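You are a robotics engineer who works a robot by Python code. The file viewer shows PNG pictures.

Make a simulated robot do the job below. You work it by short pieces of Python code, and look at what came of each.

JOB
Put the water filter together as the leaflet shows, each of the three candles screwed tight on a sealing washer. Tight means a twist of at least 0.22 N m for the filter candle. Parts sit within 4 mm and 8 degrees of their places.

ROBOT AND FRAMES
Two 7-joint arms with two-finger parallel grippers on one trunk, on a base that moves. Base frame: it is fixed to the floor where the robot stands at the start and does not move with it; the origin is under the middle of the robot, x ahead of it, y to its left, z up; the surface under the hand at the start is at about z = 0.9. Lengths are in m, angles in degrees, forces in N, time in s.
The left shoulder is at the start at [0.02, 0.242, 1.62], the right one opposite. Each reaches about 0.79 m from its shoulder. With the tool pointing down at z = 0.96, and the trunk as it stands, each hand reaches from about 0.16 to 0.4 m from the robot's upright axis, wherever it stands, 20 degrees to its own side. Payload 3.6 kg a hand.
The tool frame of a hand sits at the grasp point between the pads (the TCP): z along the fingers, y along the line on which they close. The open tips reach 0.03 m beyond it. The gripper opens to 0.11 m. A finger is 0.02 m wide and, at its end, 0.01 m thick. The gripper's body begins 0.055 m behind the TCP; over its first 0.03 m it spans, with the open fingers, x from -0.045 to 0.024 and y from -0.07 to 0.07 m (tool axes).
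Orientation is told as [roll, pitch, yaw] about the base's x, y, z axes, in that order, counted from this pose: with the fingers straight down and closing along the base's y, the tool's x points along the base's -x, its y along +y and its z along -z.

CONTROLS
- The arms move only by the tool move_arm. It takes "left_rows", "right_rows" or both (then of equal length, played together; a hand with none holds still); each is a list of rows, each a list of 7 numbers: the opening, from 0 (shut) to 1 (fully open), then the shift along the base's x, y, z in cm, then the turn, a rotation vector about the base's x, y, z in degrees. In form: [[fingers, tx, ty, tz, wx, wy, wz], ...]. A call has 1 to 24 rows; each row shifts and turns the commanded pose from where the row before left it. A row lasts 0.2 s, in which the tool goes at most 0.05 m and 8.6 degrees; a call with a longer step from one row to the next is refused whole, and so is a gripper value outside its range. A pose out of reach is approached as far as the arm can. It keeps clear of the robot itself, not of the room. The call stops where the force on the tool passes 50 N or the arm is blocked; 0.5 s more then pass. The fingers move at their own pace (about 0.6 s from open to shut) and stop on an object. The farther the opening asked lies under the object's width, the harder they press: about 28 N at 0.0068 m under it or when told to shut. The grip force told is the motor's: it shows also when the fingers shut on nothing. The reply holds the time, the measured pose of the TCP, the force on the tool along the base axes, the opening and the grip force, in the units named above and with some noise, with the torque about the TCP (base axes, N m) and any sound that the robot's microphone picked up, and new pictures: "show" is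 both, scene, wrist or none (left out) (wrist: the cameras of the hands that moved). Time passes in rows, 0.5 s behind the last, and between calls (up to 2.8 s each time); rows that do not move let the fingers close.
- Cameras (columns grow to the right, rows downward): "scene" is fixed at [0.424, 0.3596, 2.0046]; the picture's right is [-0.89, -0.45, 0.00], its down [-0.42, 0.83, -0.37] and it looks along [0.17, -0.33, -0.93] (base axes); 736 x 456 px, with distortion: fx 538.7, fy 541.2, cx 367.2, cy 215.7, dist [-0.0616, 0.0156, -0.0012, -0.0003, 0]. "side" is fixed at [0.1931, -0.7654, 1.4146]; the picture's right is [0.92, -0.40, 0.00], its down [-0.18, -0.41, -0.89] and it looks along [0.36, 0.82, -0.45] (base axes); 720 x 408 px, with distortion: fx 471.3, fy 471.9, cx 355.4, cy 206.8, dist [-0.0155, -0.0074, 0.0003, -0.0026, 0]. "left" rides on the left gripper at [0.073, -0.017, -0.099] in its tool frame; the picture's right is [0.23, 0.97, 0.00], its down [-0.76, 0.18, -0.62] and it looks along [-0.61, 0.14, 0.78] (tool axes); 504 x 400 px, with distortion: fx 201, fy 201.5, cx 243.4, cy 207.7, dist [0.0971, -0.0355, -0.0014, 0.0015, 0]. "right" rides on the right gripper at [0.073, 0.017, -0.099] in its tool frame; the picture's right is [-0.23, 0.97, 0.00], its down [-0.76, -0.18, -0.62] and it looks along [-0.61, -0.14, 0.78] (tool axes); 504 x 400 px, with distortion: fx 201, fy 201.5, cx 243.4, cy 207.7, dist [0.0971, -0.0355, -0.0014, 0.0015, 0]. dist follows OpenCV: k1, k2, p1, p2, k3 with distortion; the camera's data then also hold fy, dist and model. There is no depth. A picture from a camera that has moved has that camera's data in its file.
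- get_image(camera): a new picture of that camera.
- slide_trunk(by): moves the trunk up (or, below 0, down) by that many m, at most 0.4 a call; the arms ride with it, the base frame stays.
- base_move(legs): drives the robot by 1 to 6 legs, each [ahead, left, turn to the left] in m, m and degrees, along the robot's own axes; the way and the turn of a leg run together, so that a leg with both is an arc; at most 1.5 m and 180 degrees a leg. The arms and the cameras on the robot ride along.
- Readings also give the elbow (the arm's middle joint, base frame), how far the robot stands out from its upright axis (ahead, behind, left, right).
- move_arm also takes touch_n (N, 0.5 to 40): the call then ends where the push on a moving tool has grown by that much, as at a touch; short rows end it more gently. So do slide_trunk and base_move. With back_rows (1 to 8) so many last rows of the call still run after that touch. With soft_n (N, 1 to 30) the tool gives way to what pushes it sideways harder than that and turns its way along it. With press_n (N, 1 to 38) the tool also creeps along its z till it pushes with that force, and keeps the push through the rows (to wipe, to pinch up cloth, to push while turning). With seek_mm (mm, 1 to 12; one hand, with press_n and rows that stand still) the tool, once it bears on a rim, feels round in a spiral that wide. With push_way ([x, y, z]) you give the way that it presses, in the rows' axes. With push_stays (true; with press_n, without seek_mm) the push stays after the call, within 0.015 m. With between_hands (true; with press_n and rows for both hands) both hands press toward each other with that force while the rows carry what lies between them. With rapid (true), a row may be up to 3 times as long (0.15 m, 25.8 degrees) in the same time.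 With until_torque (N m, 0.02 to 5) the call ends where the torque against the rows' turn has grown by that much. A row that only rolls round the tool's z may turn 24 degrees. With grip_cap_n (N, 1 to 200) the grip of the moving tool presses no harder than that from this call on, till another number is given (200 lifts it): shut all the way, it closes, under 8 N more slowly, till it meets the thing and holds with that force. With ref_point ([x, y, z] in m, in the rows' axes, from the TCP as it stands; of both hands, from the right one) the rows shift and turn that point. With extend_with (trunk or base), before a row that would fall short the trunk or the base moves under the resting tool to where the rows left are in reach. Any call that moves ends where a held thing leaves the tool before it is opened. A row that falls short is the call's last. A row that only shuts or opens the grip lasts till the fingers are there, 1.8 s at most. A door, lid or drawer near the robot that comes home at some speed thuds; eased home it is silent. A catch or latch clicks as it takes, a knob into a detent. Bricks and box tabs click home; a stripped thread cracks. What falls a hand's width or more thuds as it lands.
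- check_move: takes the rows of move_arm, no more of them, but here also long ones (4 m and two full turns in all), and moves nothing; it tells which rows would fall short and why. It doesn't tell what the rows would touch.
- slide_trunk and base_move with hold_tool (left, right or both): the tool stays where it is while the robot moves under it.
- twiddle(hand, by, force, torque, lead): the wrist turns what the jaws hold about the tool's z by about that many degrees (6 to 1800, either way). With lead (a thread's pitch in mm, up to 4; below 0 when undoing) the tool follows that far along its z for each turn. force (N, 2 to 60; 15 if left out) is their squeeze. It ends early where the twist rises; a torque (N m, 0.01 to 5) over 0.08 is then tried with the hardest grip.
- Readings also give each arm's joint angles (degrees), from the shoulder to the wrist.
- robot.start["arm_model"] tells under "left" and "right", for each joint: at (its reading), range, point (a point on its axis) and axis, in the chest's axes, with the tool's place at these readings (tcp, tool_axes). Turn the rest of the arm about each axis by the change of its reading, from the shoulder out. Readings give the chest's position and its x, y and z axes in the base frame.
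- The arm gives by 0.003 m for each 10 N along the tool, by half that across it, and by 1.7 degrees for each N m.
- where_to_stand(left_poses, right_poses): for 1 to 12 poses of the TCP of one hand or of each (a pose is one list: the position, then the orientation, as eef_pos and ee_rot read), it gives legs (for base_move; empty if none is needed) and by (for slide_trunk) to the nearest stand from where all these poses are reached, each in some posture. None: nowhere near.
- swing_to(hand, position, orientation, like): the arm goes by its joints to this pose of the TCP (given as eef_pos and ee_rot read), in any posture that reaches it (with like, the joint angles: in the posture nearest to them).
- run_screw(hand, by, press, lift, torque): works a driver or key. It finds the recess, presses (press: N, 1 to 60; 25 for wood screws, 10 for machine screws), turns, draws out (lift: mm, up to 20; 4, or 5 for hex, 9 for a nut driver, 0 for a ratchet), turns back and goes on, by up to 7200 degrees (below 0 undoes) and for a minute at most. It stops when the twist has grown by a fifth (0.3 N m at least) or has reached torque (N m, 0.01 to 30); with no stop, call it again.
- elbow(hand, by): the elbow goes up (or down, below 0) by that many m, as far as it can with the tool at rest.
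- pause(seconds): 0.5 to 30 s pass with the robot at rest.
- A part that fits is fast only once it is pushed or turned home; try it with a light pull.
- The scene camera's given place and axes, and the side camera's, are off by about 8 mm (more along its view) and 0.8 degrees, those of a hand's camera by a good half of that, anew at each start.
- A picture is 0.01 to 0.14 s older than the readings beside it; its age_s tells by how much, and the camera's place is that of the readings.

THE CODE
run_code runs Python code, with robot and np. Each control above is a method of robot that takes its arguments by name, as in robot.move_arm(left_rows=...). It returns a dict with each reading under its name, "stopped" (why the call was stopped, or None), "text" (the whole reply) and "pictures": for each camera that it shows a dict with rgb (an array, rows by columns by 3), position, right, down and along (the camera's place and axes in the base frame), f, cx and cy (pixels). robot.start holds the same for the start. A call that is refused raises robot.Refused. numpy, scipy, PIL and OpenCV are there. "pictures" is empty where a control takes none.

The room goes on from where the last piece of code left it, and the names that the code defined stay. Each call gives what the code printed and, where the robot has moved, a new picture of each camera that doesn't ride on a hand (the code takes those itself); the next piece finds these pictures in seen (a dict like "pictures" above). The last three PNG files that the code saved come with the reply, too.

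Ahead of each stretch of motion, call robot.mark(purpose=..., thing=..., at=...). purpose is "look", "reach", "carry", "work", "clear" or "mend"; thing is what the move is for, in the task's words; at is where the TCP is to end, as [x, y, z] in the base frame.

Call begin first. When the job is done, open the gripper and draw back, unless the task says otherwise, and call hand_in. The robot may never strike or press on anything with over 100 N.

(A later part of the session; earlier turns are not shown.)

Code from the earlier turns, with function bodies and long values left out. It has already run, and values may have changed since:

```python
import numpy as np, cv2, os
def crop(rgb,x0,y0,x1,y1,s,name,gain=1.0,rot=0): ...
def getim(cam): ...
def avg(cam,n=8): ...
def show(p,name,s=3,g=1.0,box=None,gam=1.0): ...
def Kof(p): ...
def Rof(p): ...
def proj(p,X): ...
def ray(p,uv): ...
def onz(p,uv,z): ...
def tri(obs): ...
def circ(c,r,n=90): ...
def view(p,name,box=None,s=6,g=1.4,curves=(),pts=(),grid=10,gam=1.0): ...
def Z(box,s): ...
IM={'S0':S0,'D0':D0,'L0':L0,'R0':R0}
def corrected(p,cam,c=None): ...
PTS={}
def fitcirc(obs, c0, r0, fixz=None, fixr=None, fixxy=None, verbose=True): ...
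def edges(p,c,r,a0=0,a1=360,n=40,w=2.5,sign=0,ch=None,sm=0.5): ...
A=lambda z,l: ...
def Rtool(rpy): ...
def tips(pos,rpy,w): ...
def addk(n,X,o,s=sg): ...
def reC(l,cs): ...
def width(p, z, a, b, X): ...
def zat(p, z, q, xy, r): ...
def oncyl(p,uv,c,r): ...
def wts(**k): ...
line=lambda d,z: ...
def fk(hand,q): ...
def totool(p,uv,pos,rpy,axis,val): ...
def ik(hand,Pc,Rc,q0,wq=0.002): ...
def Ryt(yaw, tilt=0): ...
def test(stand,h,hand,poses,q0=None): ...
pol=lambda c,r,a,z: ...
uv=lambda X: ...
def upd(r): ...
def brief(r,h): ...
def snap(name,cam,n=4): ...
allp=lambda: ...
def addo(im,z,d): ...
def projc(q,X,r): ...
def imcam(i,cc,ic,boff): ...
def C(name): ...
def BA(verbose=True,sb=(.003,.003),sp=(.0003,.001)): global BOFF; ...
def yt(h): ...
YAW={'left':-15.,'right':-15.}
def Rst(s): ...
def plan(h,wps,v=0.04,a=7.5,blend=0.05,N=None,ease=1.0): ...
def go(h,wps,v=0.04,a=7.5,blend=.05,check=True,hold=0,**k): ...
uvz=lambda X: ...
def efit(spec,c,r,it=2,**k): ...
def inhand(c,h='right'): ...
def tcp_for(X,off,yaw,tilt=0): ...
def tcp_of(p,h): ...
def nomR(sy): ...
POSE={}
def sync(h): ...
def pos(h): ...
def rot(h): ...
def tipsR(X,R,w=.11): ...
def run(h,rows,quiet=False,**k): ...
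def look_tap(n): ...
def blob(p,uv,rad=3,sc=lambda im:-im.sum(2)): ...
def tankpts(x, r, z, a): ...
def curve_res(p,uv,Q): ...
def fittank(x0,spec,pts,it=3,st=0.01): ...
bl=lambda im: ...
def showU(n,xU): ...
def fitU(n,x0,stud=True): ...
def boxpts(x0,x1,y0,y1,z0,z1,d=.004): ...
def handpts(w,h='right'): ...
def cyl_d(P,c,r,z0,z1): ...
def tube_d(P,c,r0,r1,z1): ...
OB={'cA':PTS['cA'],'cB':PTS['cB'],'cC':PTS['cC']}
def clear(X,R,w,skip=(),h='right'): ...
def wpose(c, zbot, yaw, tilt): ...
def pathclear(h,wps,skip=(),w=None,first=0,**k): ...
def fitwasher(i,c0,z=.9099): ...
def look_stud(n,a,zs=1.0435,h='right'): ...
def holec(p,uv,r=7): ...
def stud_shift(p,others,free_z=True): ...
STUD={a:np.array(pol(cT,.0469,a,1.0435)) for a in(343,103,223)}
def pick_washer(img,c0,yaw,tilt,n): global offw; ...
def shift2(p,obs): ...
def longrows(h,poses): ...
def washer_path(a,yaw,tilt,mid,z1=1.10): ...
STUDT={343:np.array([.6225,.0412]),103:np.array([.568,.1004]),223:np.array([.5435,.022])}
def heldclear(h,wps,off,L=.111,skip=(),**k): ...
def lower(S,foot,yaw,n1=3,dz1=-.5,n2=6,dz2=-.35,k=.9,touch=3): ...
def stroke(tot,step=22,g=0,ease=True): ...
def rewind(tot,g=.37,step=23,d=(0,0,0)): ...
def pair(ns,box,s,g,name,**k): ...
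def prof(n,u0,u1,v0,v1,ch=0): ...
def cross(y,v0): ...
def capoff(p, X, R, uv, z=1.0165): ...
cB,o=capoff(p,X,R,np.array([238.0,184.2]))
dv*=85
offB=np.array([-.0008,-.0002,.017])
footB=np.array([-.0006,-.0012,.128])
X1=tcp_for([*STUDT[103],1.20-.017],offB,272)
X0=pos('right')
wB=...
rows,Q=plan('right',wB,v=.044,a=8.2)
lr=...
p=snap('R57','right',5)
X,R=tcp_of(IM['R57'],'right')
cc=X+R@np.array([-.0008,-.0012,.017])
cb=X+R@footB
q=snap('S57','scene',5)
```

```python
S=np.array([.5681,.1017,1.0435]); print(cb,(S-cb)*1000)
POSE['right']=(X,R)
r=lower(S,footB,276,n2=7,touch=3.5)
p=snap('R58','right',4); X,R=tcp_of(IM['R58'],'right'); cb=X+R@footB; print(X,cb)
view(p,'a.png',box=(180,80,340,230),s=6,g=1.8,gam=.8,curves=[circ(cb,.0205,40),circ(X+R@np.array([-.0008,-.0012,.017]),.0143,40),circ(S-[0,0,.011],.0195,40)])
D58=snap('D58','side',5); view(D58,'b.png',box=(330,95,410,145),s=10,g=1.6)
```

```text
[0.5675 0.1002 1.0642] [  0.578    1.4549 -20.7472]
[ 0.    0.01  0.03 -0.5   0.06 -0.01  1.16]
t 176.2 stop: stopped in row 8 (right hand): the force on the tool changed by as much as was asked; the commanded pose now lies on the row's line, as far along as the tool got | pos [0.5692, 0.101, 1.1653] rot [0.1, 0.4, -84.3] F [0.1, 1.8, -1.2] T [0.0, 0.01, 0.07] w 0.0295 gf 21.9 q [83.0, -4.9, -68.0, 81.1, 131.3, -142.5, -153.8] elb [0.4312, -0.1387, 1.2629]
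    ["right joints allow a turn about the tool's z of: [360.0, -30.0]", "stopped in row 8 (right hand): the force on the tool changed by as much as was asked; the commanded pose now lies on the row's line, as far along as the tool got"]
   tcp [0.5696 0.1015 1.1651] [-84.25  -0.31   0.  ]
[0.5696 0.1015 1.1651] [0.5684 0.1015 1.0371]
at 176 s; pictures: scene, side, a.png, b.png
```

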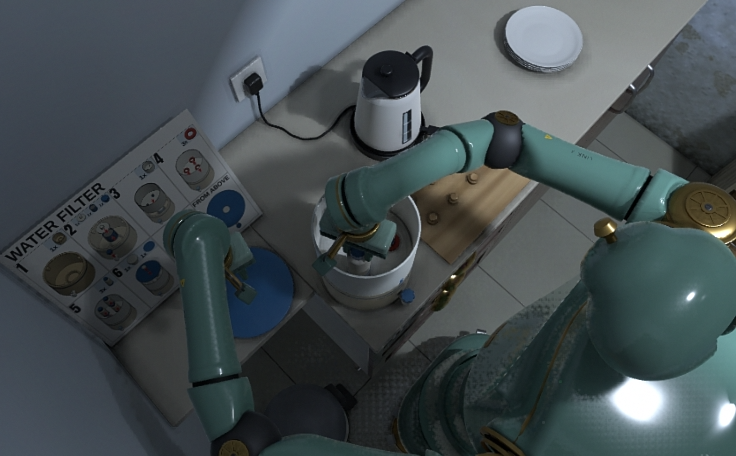

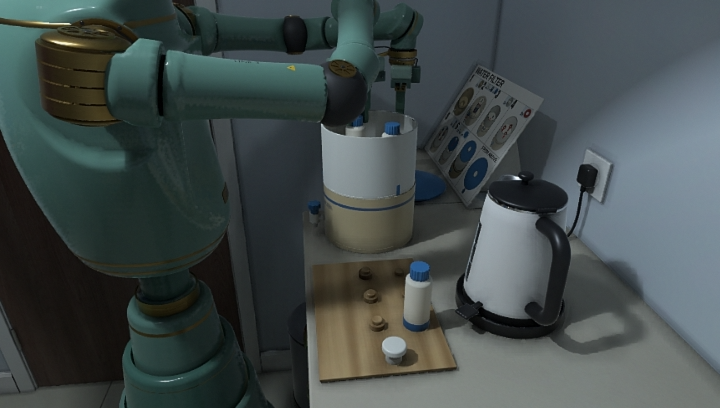

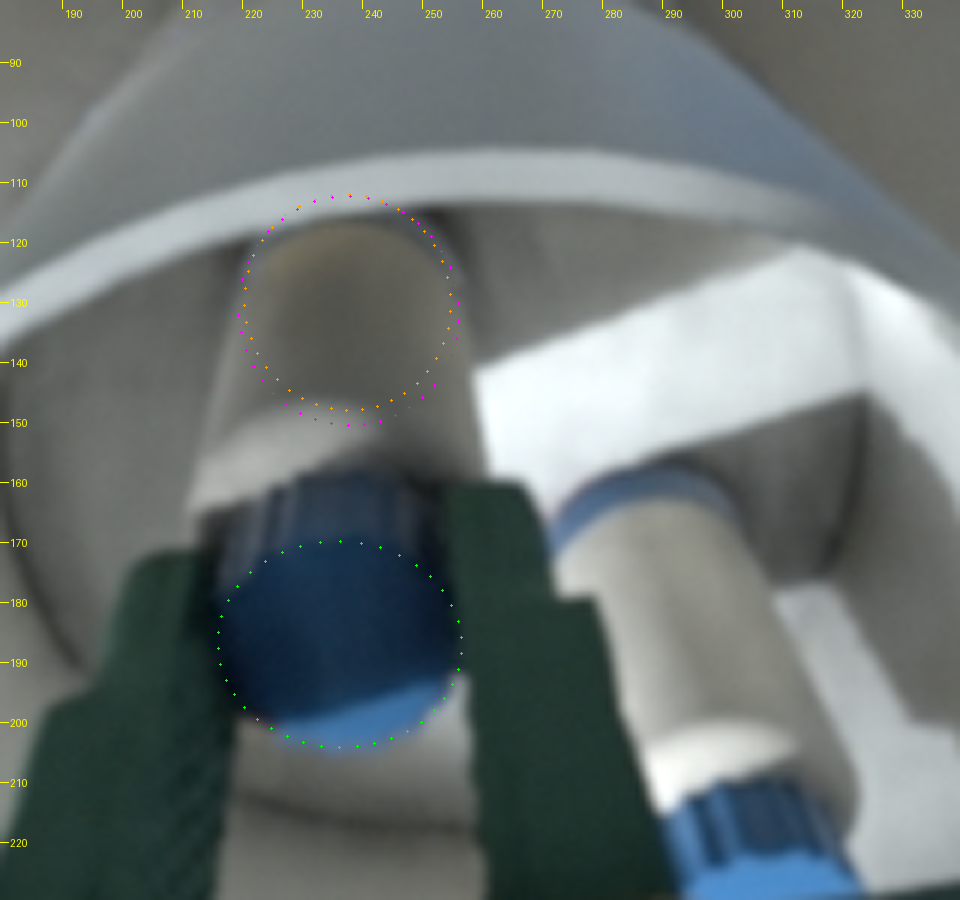

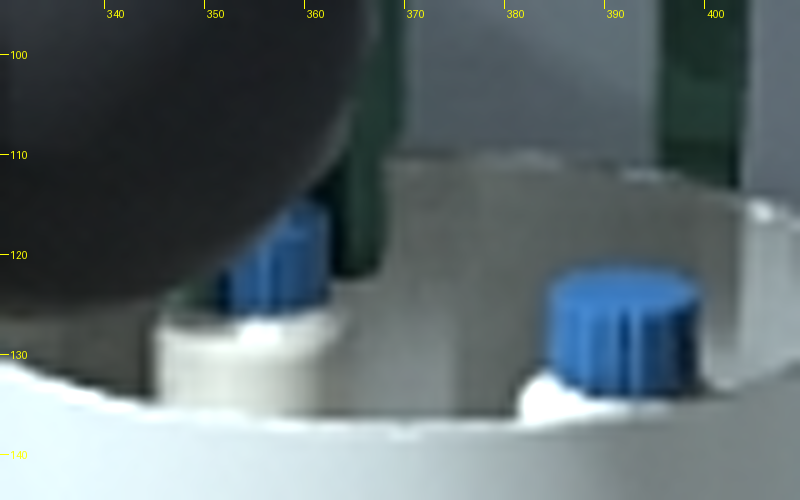

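```python
robot.mark(purpose='work',thing='second filter candle',at=[0.569,0.1015,1.156])
rows=stroke(371,step=23); print(len(rows), robot.check_move(right_rows=rows)['text'])
r=run('right',rows,press_n=4,until_torque=0.12,grip_cap_n=18)
p=snap('R59','right',3); X,R=tcp_of(IM['R59'],'right')
view(p,'a.png',box=(180,80,340,230),s=6,g=1.8,gam=.8,curves=[circ(X+R@footB,.0205,40),circ(X+R@np.array([-.0008,-.0012,.017]),.0143,40)])
D59=snap('D59','side',5); view(D59,'b.png',box=(330,95,410,145),s=10,g=1.6)
```

```text
18 every row is in reach
t 180.2 stop: None | pos [0.5692, 0.1005, 1.1633] rot [0.1, 0.4, -95.5] F [1.4, 1.0, 2.0] T [0.03, -0.05, 0.04] w 0.0294 gf 17.1 q [133.4, -14.0, -131.4, 81.5, 165.1, -68.0, 161.4] elb [0.3815, -0.0788, 1.4826]
    ["right joints allow a turn about the tool's z of: [10.0, -360.0]"]
   tcp [0.5688 0.1009 1.1632] [-95.57  -0.41   0.26]
at 180 s; pictures: scene, side, a.png, b.png
```

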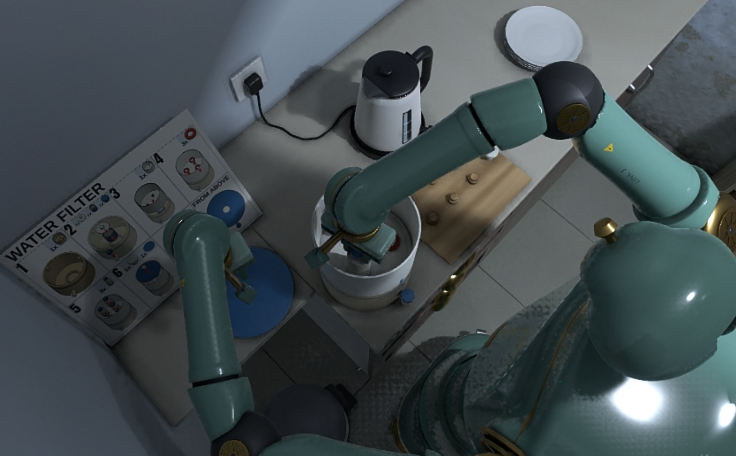

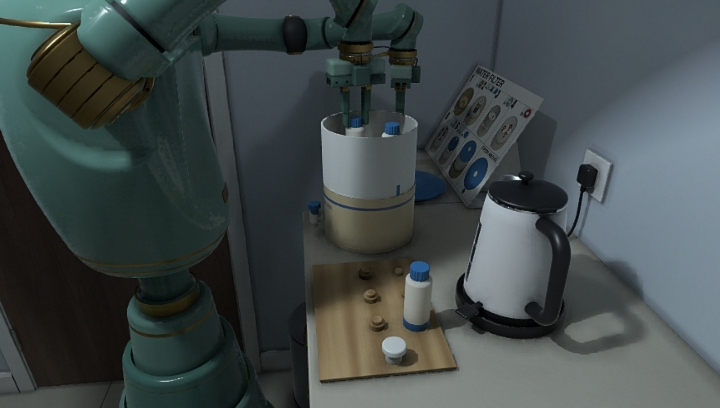

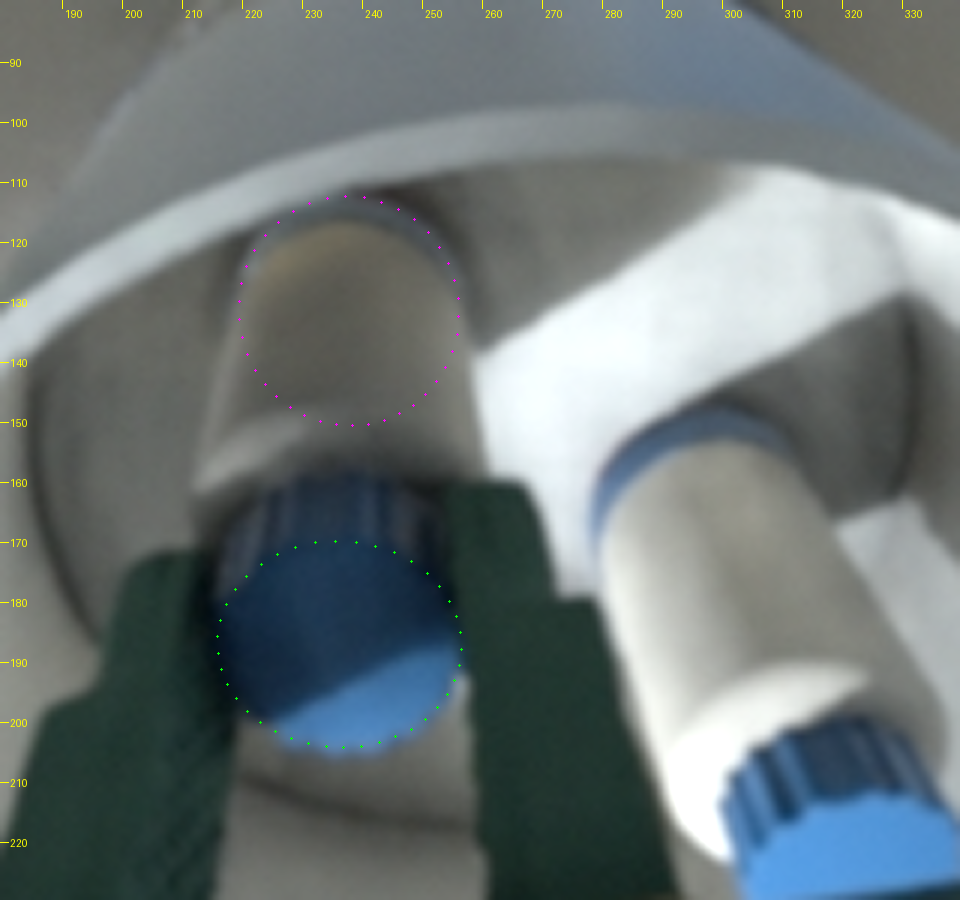

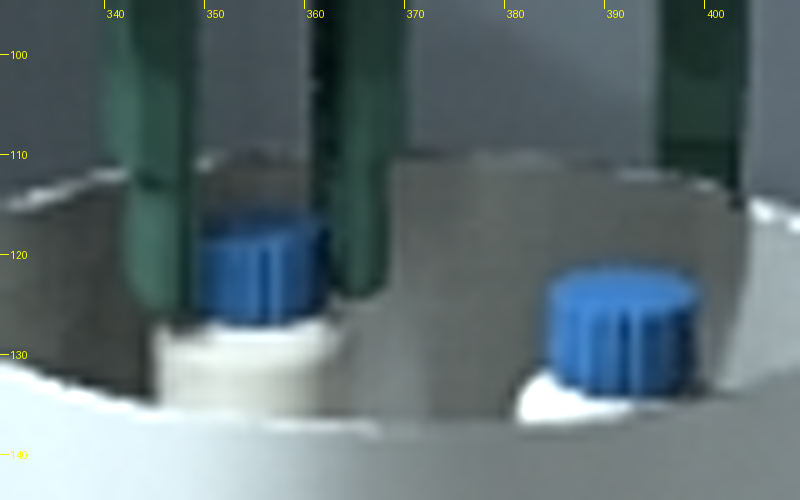

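```python
from scipy.optimize import brentq
def capz(n,xy,u0,u1,v0,v1,near=True):
    v=cross(prof(n,u0,u1,v0,v1),v0); q=C(n)
    f=lambda z:(proj(q,circ(np.r_[xy,z],.0143,120))[:,1].max() if near else proj(q,circ(np.r_[xy,z],.0143,120))[:,1].min())-v
    return round(v,2),round(brentq(f,1.0,1.3),4)
for n in ('D46','D47','D50','D51','D52','D54','D58','D59'): print(n,'A cap bottom',capz(n,[.6228,.0408],391,395,127,136))
for n in ('D58','D59'): print(n,'B cap bottom',capz(n,[.5685,.1012],354,358,122,130))
pair(('D54','D58','D59'),(315,100,425,215),4,1.5,'c.png')
```

```text
D46 A cap bottom (np.float64(130.05), 1.1326)
D47 A cap bottom (np.float64(132.41), 1.1278)
D50 A cap bottom (np.float64(132.8), 1.1269)
D51 A cap bottom (np.float64(133.56), 1.1254)
D52 A cap bottom (np.float64(134.38), 1.1237)
D54 A cap bottom (np.float64(134.46), 1.1235)
D58 A cap bottom (np.float64(134.45), 1.1235)
D59 A cap bottom (np.float64(134.44), 1.1235)
D58 B cap bottom (np.float64(126.48), 1.1298)
D59 B cap bottom (np.float64(127.4), 1.1278)
at 180 s; pictures: c.png
```

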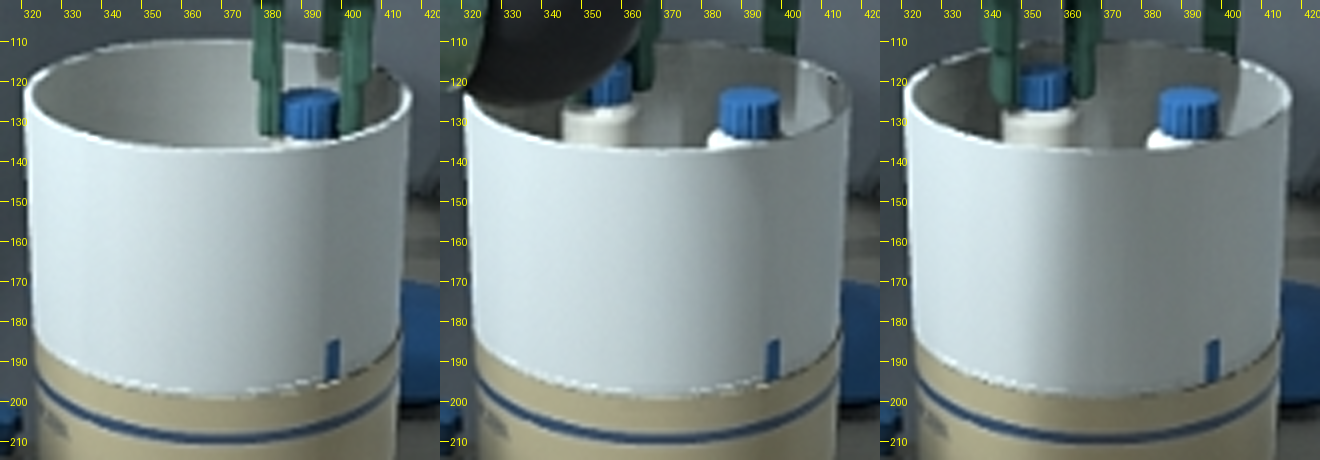

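```python
def regrip_stroke(back,fwd,step=23,d=(0,0,.03),ut=.12,cap=18,slow=0,sstep=11):
    r=run('right',rewind(back,step=23.5,d=d))
    rows=stroke(fwd-slow,step=step)
    if slow:
        a=[step*.4,step*.75]; rest=fwd-slow-sum(a); n=int(np.ceil(rest/step)); a+=[rest/n]*n; m=int(round(slow/sstep)); a+=[slow/m]*m
        rows=[[0,0,0,0,0,0,-x] for x in a]
    for w in rows: w[3]=w[6]/360*.2
    rows=[[0,0,0,0,0,0,0]]+rows; print(len(rows))
    y0=YAW['right']
    r=run('right',rows,until_torque=ut,grip_cap_n=cap)
    return r
r=regrip_stroke(372,372)
D60=snap('D60','side',5); print('B',capz('D60',[.5685,.1012],354,358,123,131),'A',capz('D60',[.6228,.0408],391,395,127,136))
p=snap('R60','right',3); X,R=tcp_of(IM['R60'],'right')
view(p,'a.png',box=(180,80,340,230),s=6,g=1.8,gam=.8,curves=[circ(X+R@footB,.0205,40),circ(X+R@np.array([-.0008,-.0012,.017]),.0143,40)])
```

```text
t 184.8 stop: None | pos [0.5689, 0.102, 1.1609] rot [0.1, 0.2, -83.1] F [0.3, 0.7, 0.6] T [0.01, 0.02, 0.0] w 0.0403 gf 0.0 q [80.6, -6.0, -65.5, 80.9, 131.6, -147.4, -151.9] elb [0.4307, -0.1318, 1.2504]
    ["right joints allow a turn about the tool's z of: [360.0, -30.0]"]
   tcp [0.5692 0.102  1.1615] [-83.07  -0.14   0.07]
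19
t 189.6 stop: None | pos [0.5704, 0.0999, 1.1591] rot [0.1, 0.4, -95.6] F [1.0, 0.9, -0.5] T [0.12, 0.09, 0.02] w 0.0292 gf 16.2 q [126.3, -9.0, -122.6, 81.5, 153.6, -74.9, 171.6] elb [0.397, -0.1091, 1.4616]
    ["right joints allow a turn about the tool's z of: [10.0, -360.0]"]
   tcp [0.5698 0.1007 1.1591] [-95.43  -0.41   0.09]
B (np.float64(128.49), 1.1255) A (np.float64(134.43), 1.1236)
at 190 s; pictures: scene, side, a.png
```

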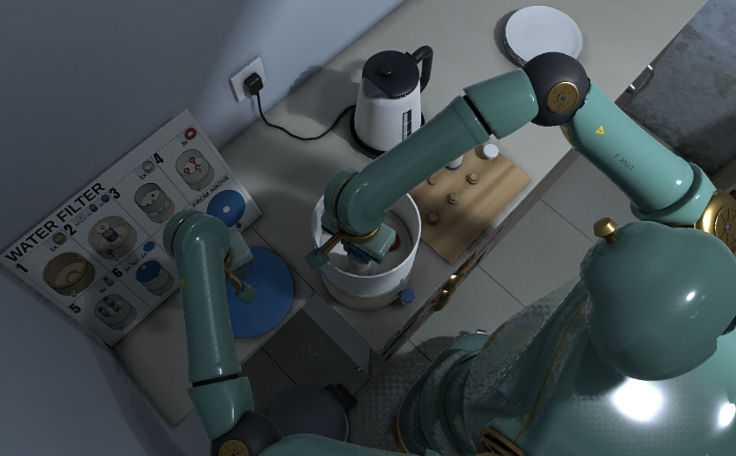

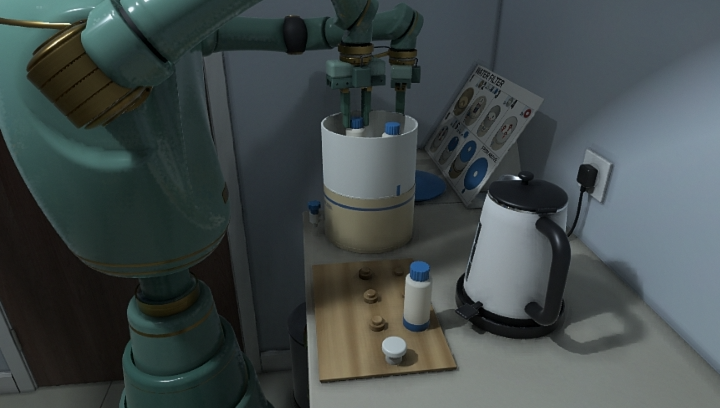

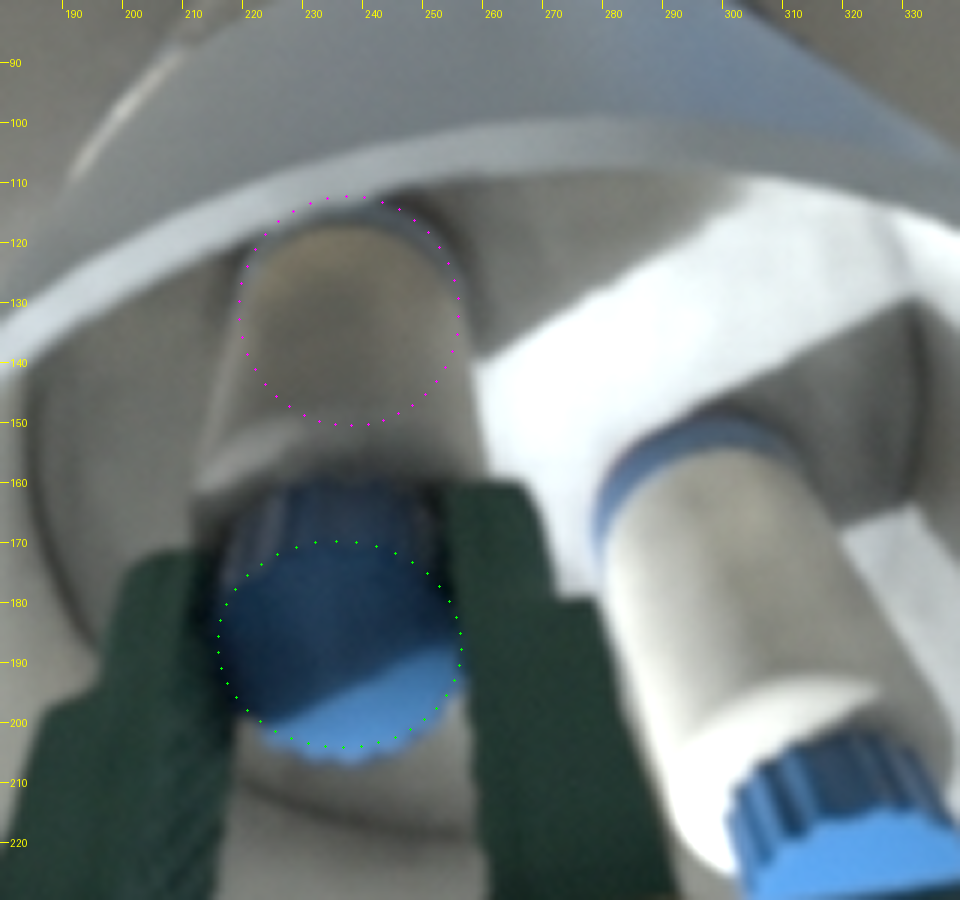

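```python
r=regrip_stroke(376,338,d=(0,0,0),ut=.2,cap=22,slow=48,sstep=8)
D61=snap('D61','side',5); print('B',capz('D61',[.5685,.1012],354,358,123,132),'A',capz('D61',[.6228,.0408],391,395,127,136))
```

```text
t 194.1 stop: None | pos [0.57, 0.1, 1.1592] rot [0.0, 0.3, -79.2] F [0.0, 0.2, -0.5] T [0.0, -0.01, -0.02] w 0.0401 gf 0.1 q [79.9, -5.8, -65.3, 81.3, 131.5, -147.8, -155.7] elb [0.4314, -0.1308, 1.2452]
    ["right joints allow a turn about the tool's z of: [360.0, -20.0]"]
   tcp [0.5693 0.1009 1.1596] [-79.14  -0.31  -0.06]
21
t 199.5 stop: stopped in row 21 (right hand): the torque grew by the amount asked; the commanded pose is now the measured one | pos [0.5688, 0.1006, 1.1585] rot [0.1, 0.1, -47.0] F [-1.2, -0.9, -0.4] T [-0.09, -0.08, -0.05] w 0.0293 gf 22.6 q [119.3, -5.6, -114.1, 81.4, 145.3, -83.1, 131.5] elb [0.412, -0.1281, 1.4322]
    ["right joints allow a turn about the tool's z of: [50.0, -350.0]", 'stopped in row 21 (right hand): the torque grew by the amount asked; the commanded pose is now the measured one']
   tcp [0.5676 0.1011 1.1582] [-47.01  -0.14   0.21]
B (np.float64(129.78), 1.1227) A (np.float64(134.45), 1.1235)
at 199 s; pictures: scene, side
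```

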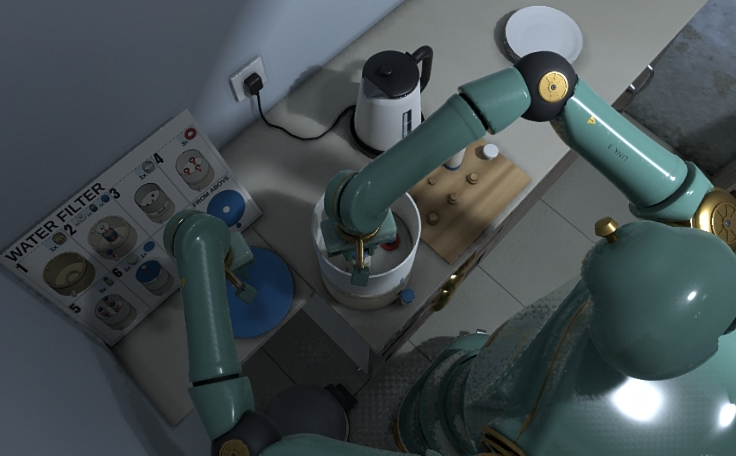

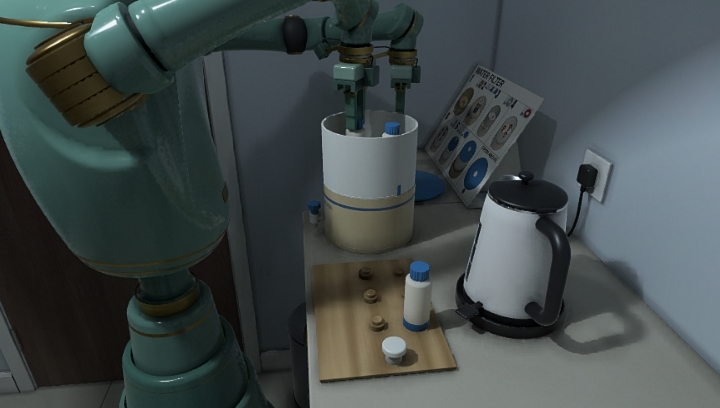

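```python
def finish(first=9,goal=.32):
    y0=yt('right')[0]; st=first
    for i in range(4):
        n=max(2,int(np.ceil(st/2.5)))
        r=run('right',[[0,0,0,0,0,0,-st/n]]*n,quiet=True,grip_cap_n=200)
        Tz=r['right_wrist_torque'][2]; print(round(yt('right')[0]-y0,1),r['right_wrist_torque'],r['right_ft_force'],r['right_grip_force'],r['right_width'],[l for l in r['text'].split('\n') if l.startswith('heard')],r['stopped'])
        if Tz>=goal-.02 or 'heard' in r['text'] or r['stopped']: break
        st=float(np.clip((goal+.005-Tz)/.0125,2,9))
    return r
r=finish(10)
S62=snap('S62','scene',5); D62=snap('D62','side',4)
pair(('D54','D62'),(300,105,425,255),6,1.4,'c.png')
```

```text
-9.0 [-0.02, -0.02, 0.28] [1.5, -0.3, 0.1] 22.6 0.0293 [] None
-12.6 [-0.02, -0.03, 0.34] [2.1, -0.8, 1.7] 22.6 0.0294 [] None
at 201 s; pictures: scene, side, c.png
```

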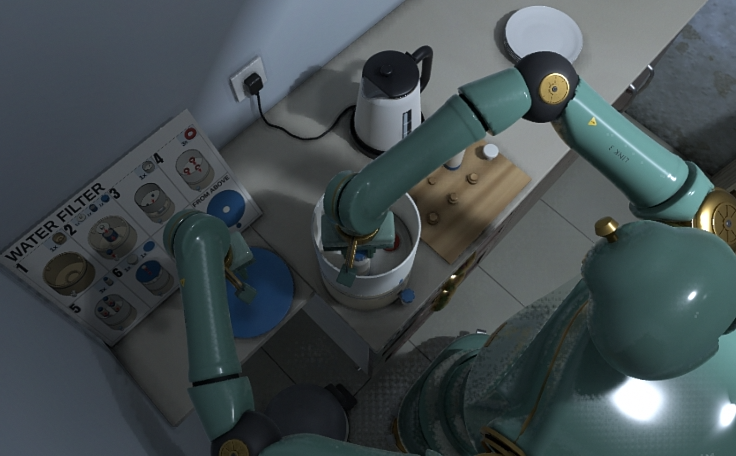

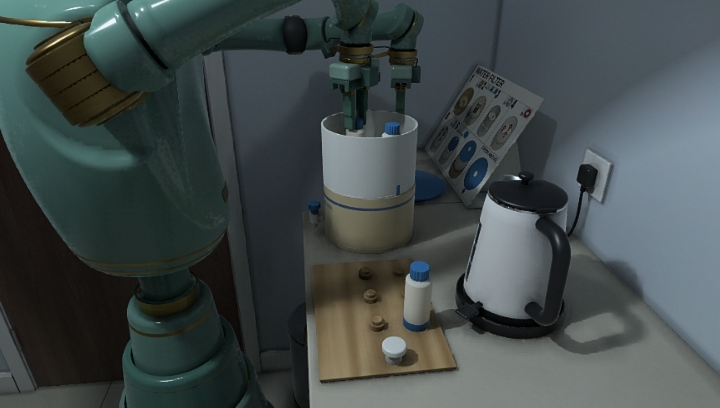

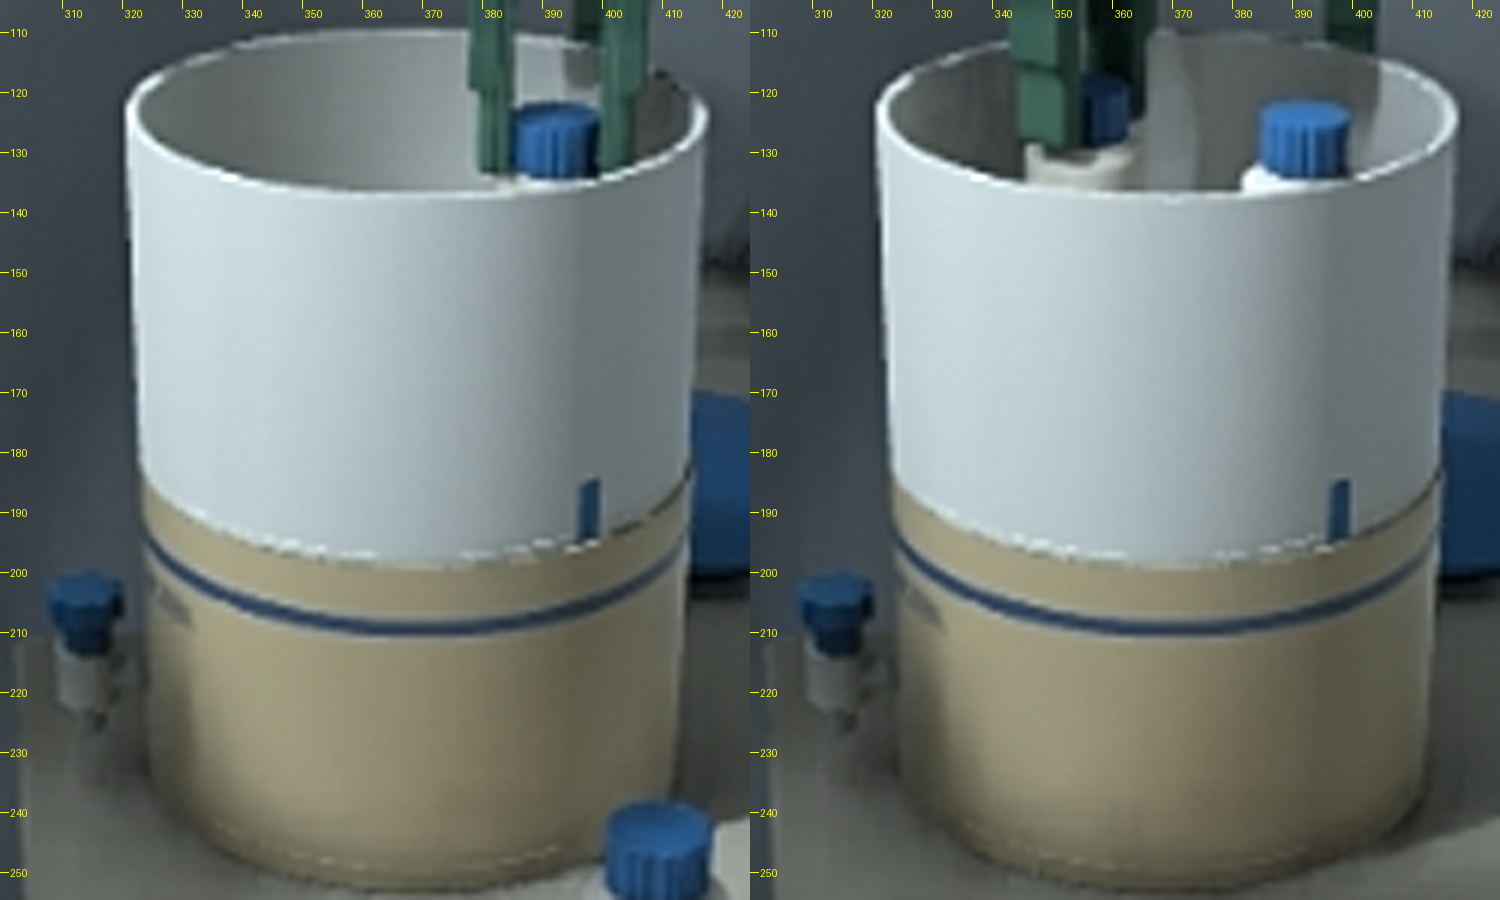

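```python
OB['sB']=np.array([.5685,.1012,1.1405])
Cc=PTS['cC']+[-.0002,.0006,0]
print(YAW)
wC=[dict(d=[0,0,.062],g=.40,tilt=0,b=.025),dict(p=[Cc[0]+.004,Cc[1]+.035,1.22],yaw=72,g=.45,b=.08),dict(p=[Cc[0],Cc[1],1.10],yaw=105,b=.03),dict(p=[Cc[0],Cc[1],1.0335],yaw=105)]
m=pathclear('right',wC,skip=('sB','cC'),w=.0495,v=.04,a=8.2,first=1)
rows,Q=plan('right',wC,v=.04,a=8.2); print(np.round(Q[:,:4],3))
if m>15 and len(rows)<=24:
    robot.mark(purpose='clear',thing='second filter candle',at=[0.5685,0.101,1.158])
    r=run('right',[[.38,0,0,0,0,0,0]])
    robot.mark(purpose='reach',thing='third filter candle',at=[float(Cc[0]),float(Cc[1]),1.032])
    r=go('right',wC,v=.04,a=8.2)
    p=snap('R63','right',4); X,R=tcp_of(IM['R63'],'right')
    view(p,'a.png',box=(180,95,300,220),s=8,g=1.8,gam=.8,curves=[circ(X+R@np.array([0,-.0011,.0157]),.0143,40),circ(X+R@np.array([0,-.0011,.1267]),.0205,40)])
```

```text
{'left': -30, 'right': np.float64(300.35975132609957)}
rows 35 min clear [(32.2, 'body', 'kettle', 32.3), (32.2, 'body', 'kettle', 32.6), (32.2, 'body', 'kettle', 33.0)]
[[  0.57    0.101   1.174 300.36 ]
 [  0.57    0.101   1.208 299.929]
 [  0.568   0.09    1.221 292.314]
 [  0.566   0.078   1.221 284.214]
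 [  0.565   0.067   1.221 276.114]
 [  0.563   0.055   1.221 268.015]
 [  0.561   0.044   1.22  259.915]
 [  0.56    0.032   1.22  251.816]
 [  0.558   0.02    1.22  243.716]
 [  0.556   0.009   1.22  235.616]
 [  0.554  -0.003   1.22  227.517]
 [  0.553  -0.014   1.22  219.417]
 [  0.551  -0.026   1.22  211.317]
 [  0.549  -0.038   1.22  203.218]
 [  0.548  -0.049   1.22  195.118]
 [  0.546  -0.061   1.22  187.018]
 [  0.544  -0.072   1.22  178.919]
 [  0.543  -0.084   1.22  170.819]
 [  0.541  -0.096   1.22  162.72 ]
 [  0.539  -0.107   1.22  154.62 ]
 [  0.537  -0.119   1.22  146.52 ]
 [  0.536  -0.13    1.22  138.421]
 [  0.534  -0.142   1.22  130.321]
 [  0.532  -0.154   1.22  122.221]
 [  0.531  -0.165   1.22  114.122]
 [  0.529  -0.177   1.22  106.022]
 [  0.527  -0.188   1.22   97.923]
 [  0.525  -0.2     1.22   89.823]
 [  0.523  -0.215   1.215  81.723]
 [  0.521  -0.235   1.182  83.049]
 [  0.519  -0.246   1.15   91.119]
 [  0.518  -0.254   1.121  99.219]
 [  0.518  -0.26    1.083 104.698]
 [  0.518  -0.26    1.049 105.   ]
 [  0.518  -0.26    1.034 105.   ]]
at 201 s; pictures: none, as the robot has not moved
```

```python
YAW['right']-=360
m=pathclear('right',wC,skip=('sB','cC'),w=.0495,v=.04,a=8.2,first=1)
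rows,Q=plan('right',wC,v=.04,a=8.2); print(np.round(Q[:,:4],3))
if m>15 and len(rows)<=24:
    robot.mark(purpose='clear',thing='second filter candle',at=[0.5685,0.101,1.158])
    r=run('right',[[.38,0,0,0,0,0,0]])
    robot.mark(purpose='reach',thing='third filter candle',at=[float(Cc[0]),float(Cc[1]),1.032])
    r=go('right',wC,v=.04,a=8.2)
    p=snap('R63','right',4); X,R=tcp_of(IM['R63'],'right')
    view(p,'a.png',box=(180,95,300,220),s=8,g=1.8,gam=.8,curves=[circ(X+R@np.array([0,-.0011,.0157]),.0143,40),circ(X+R@np.array([0,-.0011,.1267]),.0205,40)])
```

```text
rows 24 min clear [(32.2, 'body', 'kettle', 21.7), (32.2, 'body', 'kettle', 22.1), (32.2, 'body', 'kettle', 22.4)]
[[  0.57    0.101   1.178 -59.64 ]
 [  0.569   0.097   1.217 -57.669]
 [  0.566   0.076   1.221 -49.525]
 [  0.563   0.056   1.221 -41.38 ]
 [  0.56    0.036   1.22  -33.235]
 [  0.557   0.016   1.22  -25.09 ]
 [  0.554  -0.005   1.22  -16.946]
 [  0.551  -0.025   1.22   -8.801]
 [  0.548  -0.045   1.22   -0.656]
 [  0.545  -0.065   1.22    7.489]
 [  0.542  -0.085   1.22   15.634]
 [  0.539  -0.106   1.22   23.778]
 [  0.536  -0.126   1.22   31.923]
 [  0.533  -0.146   1.22   40.068]
 [  0.53   -0.166   1.22   48.213]
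 [  0.527  -0.187   1.22   56.357]
 [  0.525  -0.205   1.216  64.502]
 [  0.523  -0.221   1.204  72.647]
 [  0.521  -0.233   1.185  80.792]
 [  0.52   -0.243   1.158  88.937]
 [  0.519  -0.252   1.129  97.081]
 [  0.518  -0.259   1.093 103.988]
 [  0.518  -0.26    1.053 105.   ]
 [  0.518  -0.26    1.034 105.   ]]
t 201.8 stop: None | pos [0.5704, 0.1015, 1.1579] rot [0.1, 0.0, -60.3] F [-0.4, -0.3, -0.9] T [0.02, 0.02, 0.04] w 0.0421 gf 0.0 q [120.4, -6.4, -115.8, 81.2, 146.5, -81.5, 143.4] elb [0.4112, -0.1219, 1.4377]
    ["right joints allow a turn about the tool's z of: [40.0, -360.0]"]
   tcp [0.57   0.102  1.1593] [-60.31   0.05   0.07]
t 207.0 stop: None | pos [0.5161, -0.2608, 1.0323] rot [0.2, 0.3, 105.0] F [0.2, -0.2, 0.2] T [0.01, -0.03, -0.04] w 0.0499 gf 0.0 q [67.2, 51.9, -69.7, 100.7, 111.0, -112.7, -37.5] elb [0.2522, -0.3828, 1.2205]
    ["right joints allow a turn about the tool's z of: [210.0, -140.0]"]
   tcp [ 0.5156 -0.2613  1.0323] [105.    -0.3    0.25]
   err mm [-2.1 -0.9 -1.2] rows 24
at 207 s; pictures: scene, side, a.png
```

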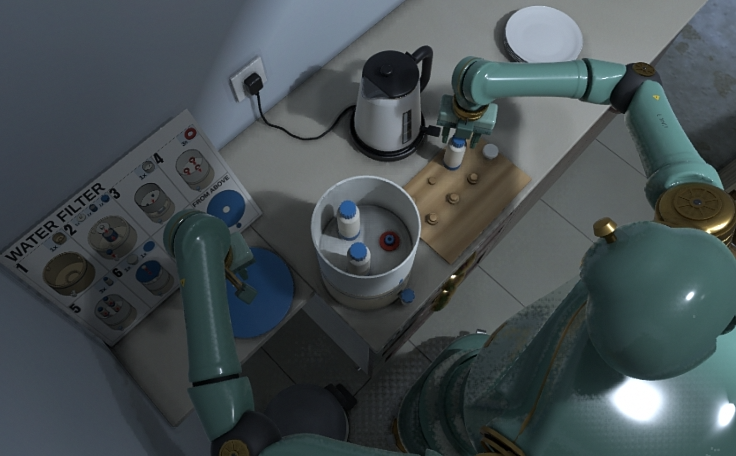

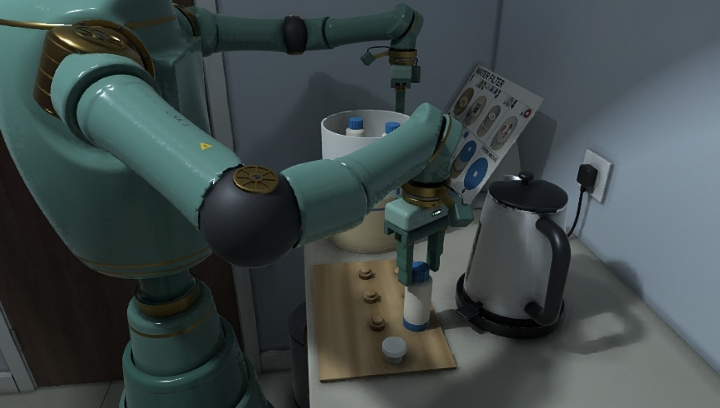

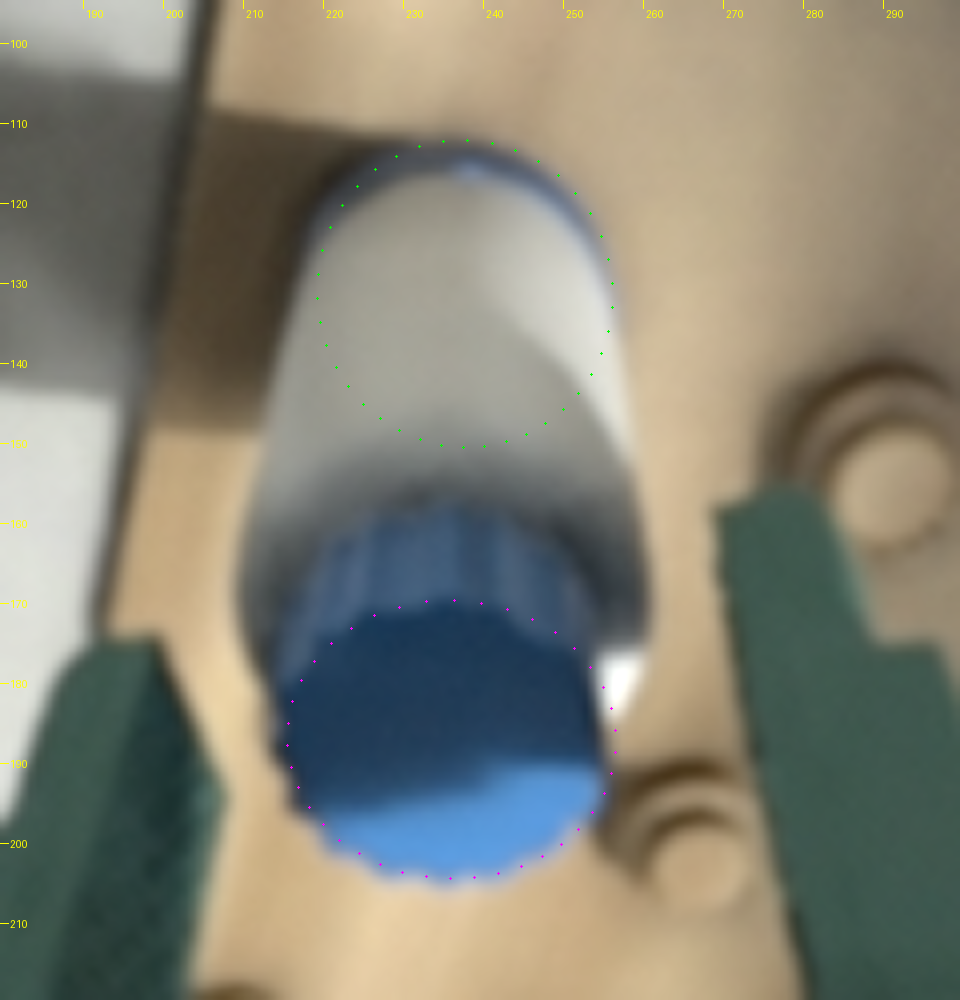

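```python
r=run('right',[[.36,.07,.02,0,0,0,0],[0,0,0,0,0,0,0]],grip_cap_n=24)
p=snap('R64','right',4); X,R=tcp_of(IM['R64'],'right')
view(p,'a.png',box=(180,95,300,220),s=8,g=1.8,gam=.8,curves=[circ(X+R@np.array([0,-.0011,.0157]),.0143,40),circ(X+R@np.array([0,-.0011,.1267]),.0205,40)])
S64=snap('S64','scene',8)
def darkc(n,uv,r=2.2):
    im=IM[n]['rgbf'][:,:,2]; c=np.array(uv,float)
    for _ in range(6):
        uu,vv=np.meshgrid(np.arange(int(c[0])-4,int(c[0])+6),np.arange(int(c[1])-4,int(c[1])+6)); b=im[vv,uu]; dd=np.hypot(uu-c[0],vv-c[1]); m=np.clip(r+.5-dd,0,1)
        w=np.clip(np.percentile(b[dd<r+1],75)-b,0,None)*m; c=np.array([(w*uu).sum(),(w*vv).sum()])/w.sum()
    return c
for n in ('S42','S54','S64'):
    uv=darkc(n,(389.3,238.3)); print(n,uv,onz(C(n),uv[None],1.0435))
print('343',onz(C('S42'),darkc('S42',(349.5,228.5))[None],1.0435),'103',onz(C('S42'),darkc('S42',(359.8,267))[None],1.0435),onz(C('S54'),darkc('S54',(359,267))[None],1.0435))
pair(('S42','S64'),(365,215,415,265),12,1.5,'b.png')
```

```text
t 208.3 stop: None | pos [0.5164, -0.2612, 1.0319] rot [0.4, 0.2, 104.9] F [0.4, -1.0, 0.5] T [0.01, -0.01, 0.0] w 0.0291 gf 21.8 q [67.4, 51.7, -69.8, 100.4, 111.2, -112.9, -37.6] elb [0.2533, -0.3824, 1.2203]
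    ["right joints allow a turn about the tool's z of: [210.0, -140.0]"]
   tcp [ 0.5173 -0.2615  1.0325] [104.91  -0.3    0.42]
S42 [389.6534 237.8441] [[0.5423 0.0228 1.0435]]
S54 [389.2656 238.679 ] [[0.5421 0.0247 1.0435]]
S64 [389.2418 238.5579] [[0.5423 0.0245 1.0435]]
343 [[0.6215 0.0413 1.0435]] 103 [[0.5661 0.1008 1.0435]] [[0.5678 0.1021 1.0435]]
at 208 s; pictures: scene, side, a.png, b.png
```

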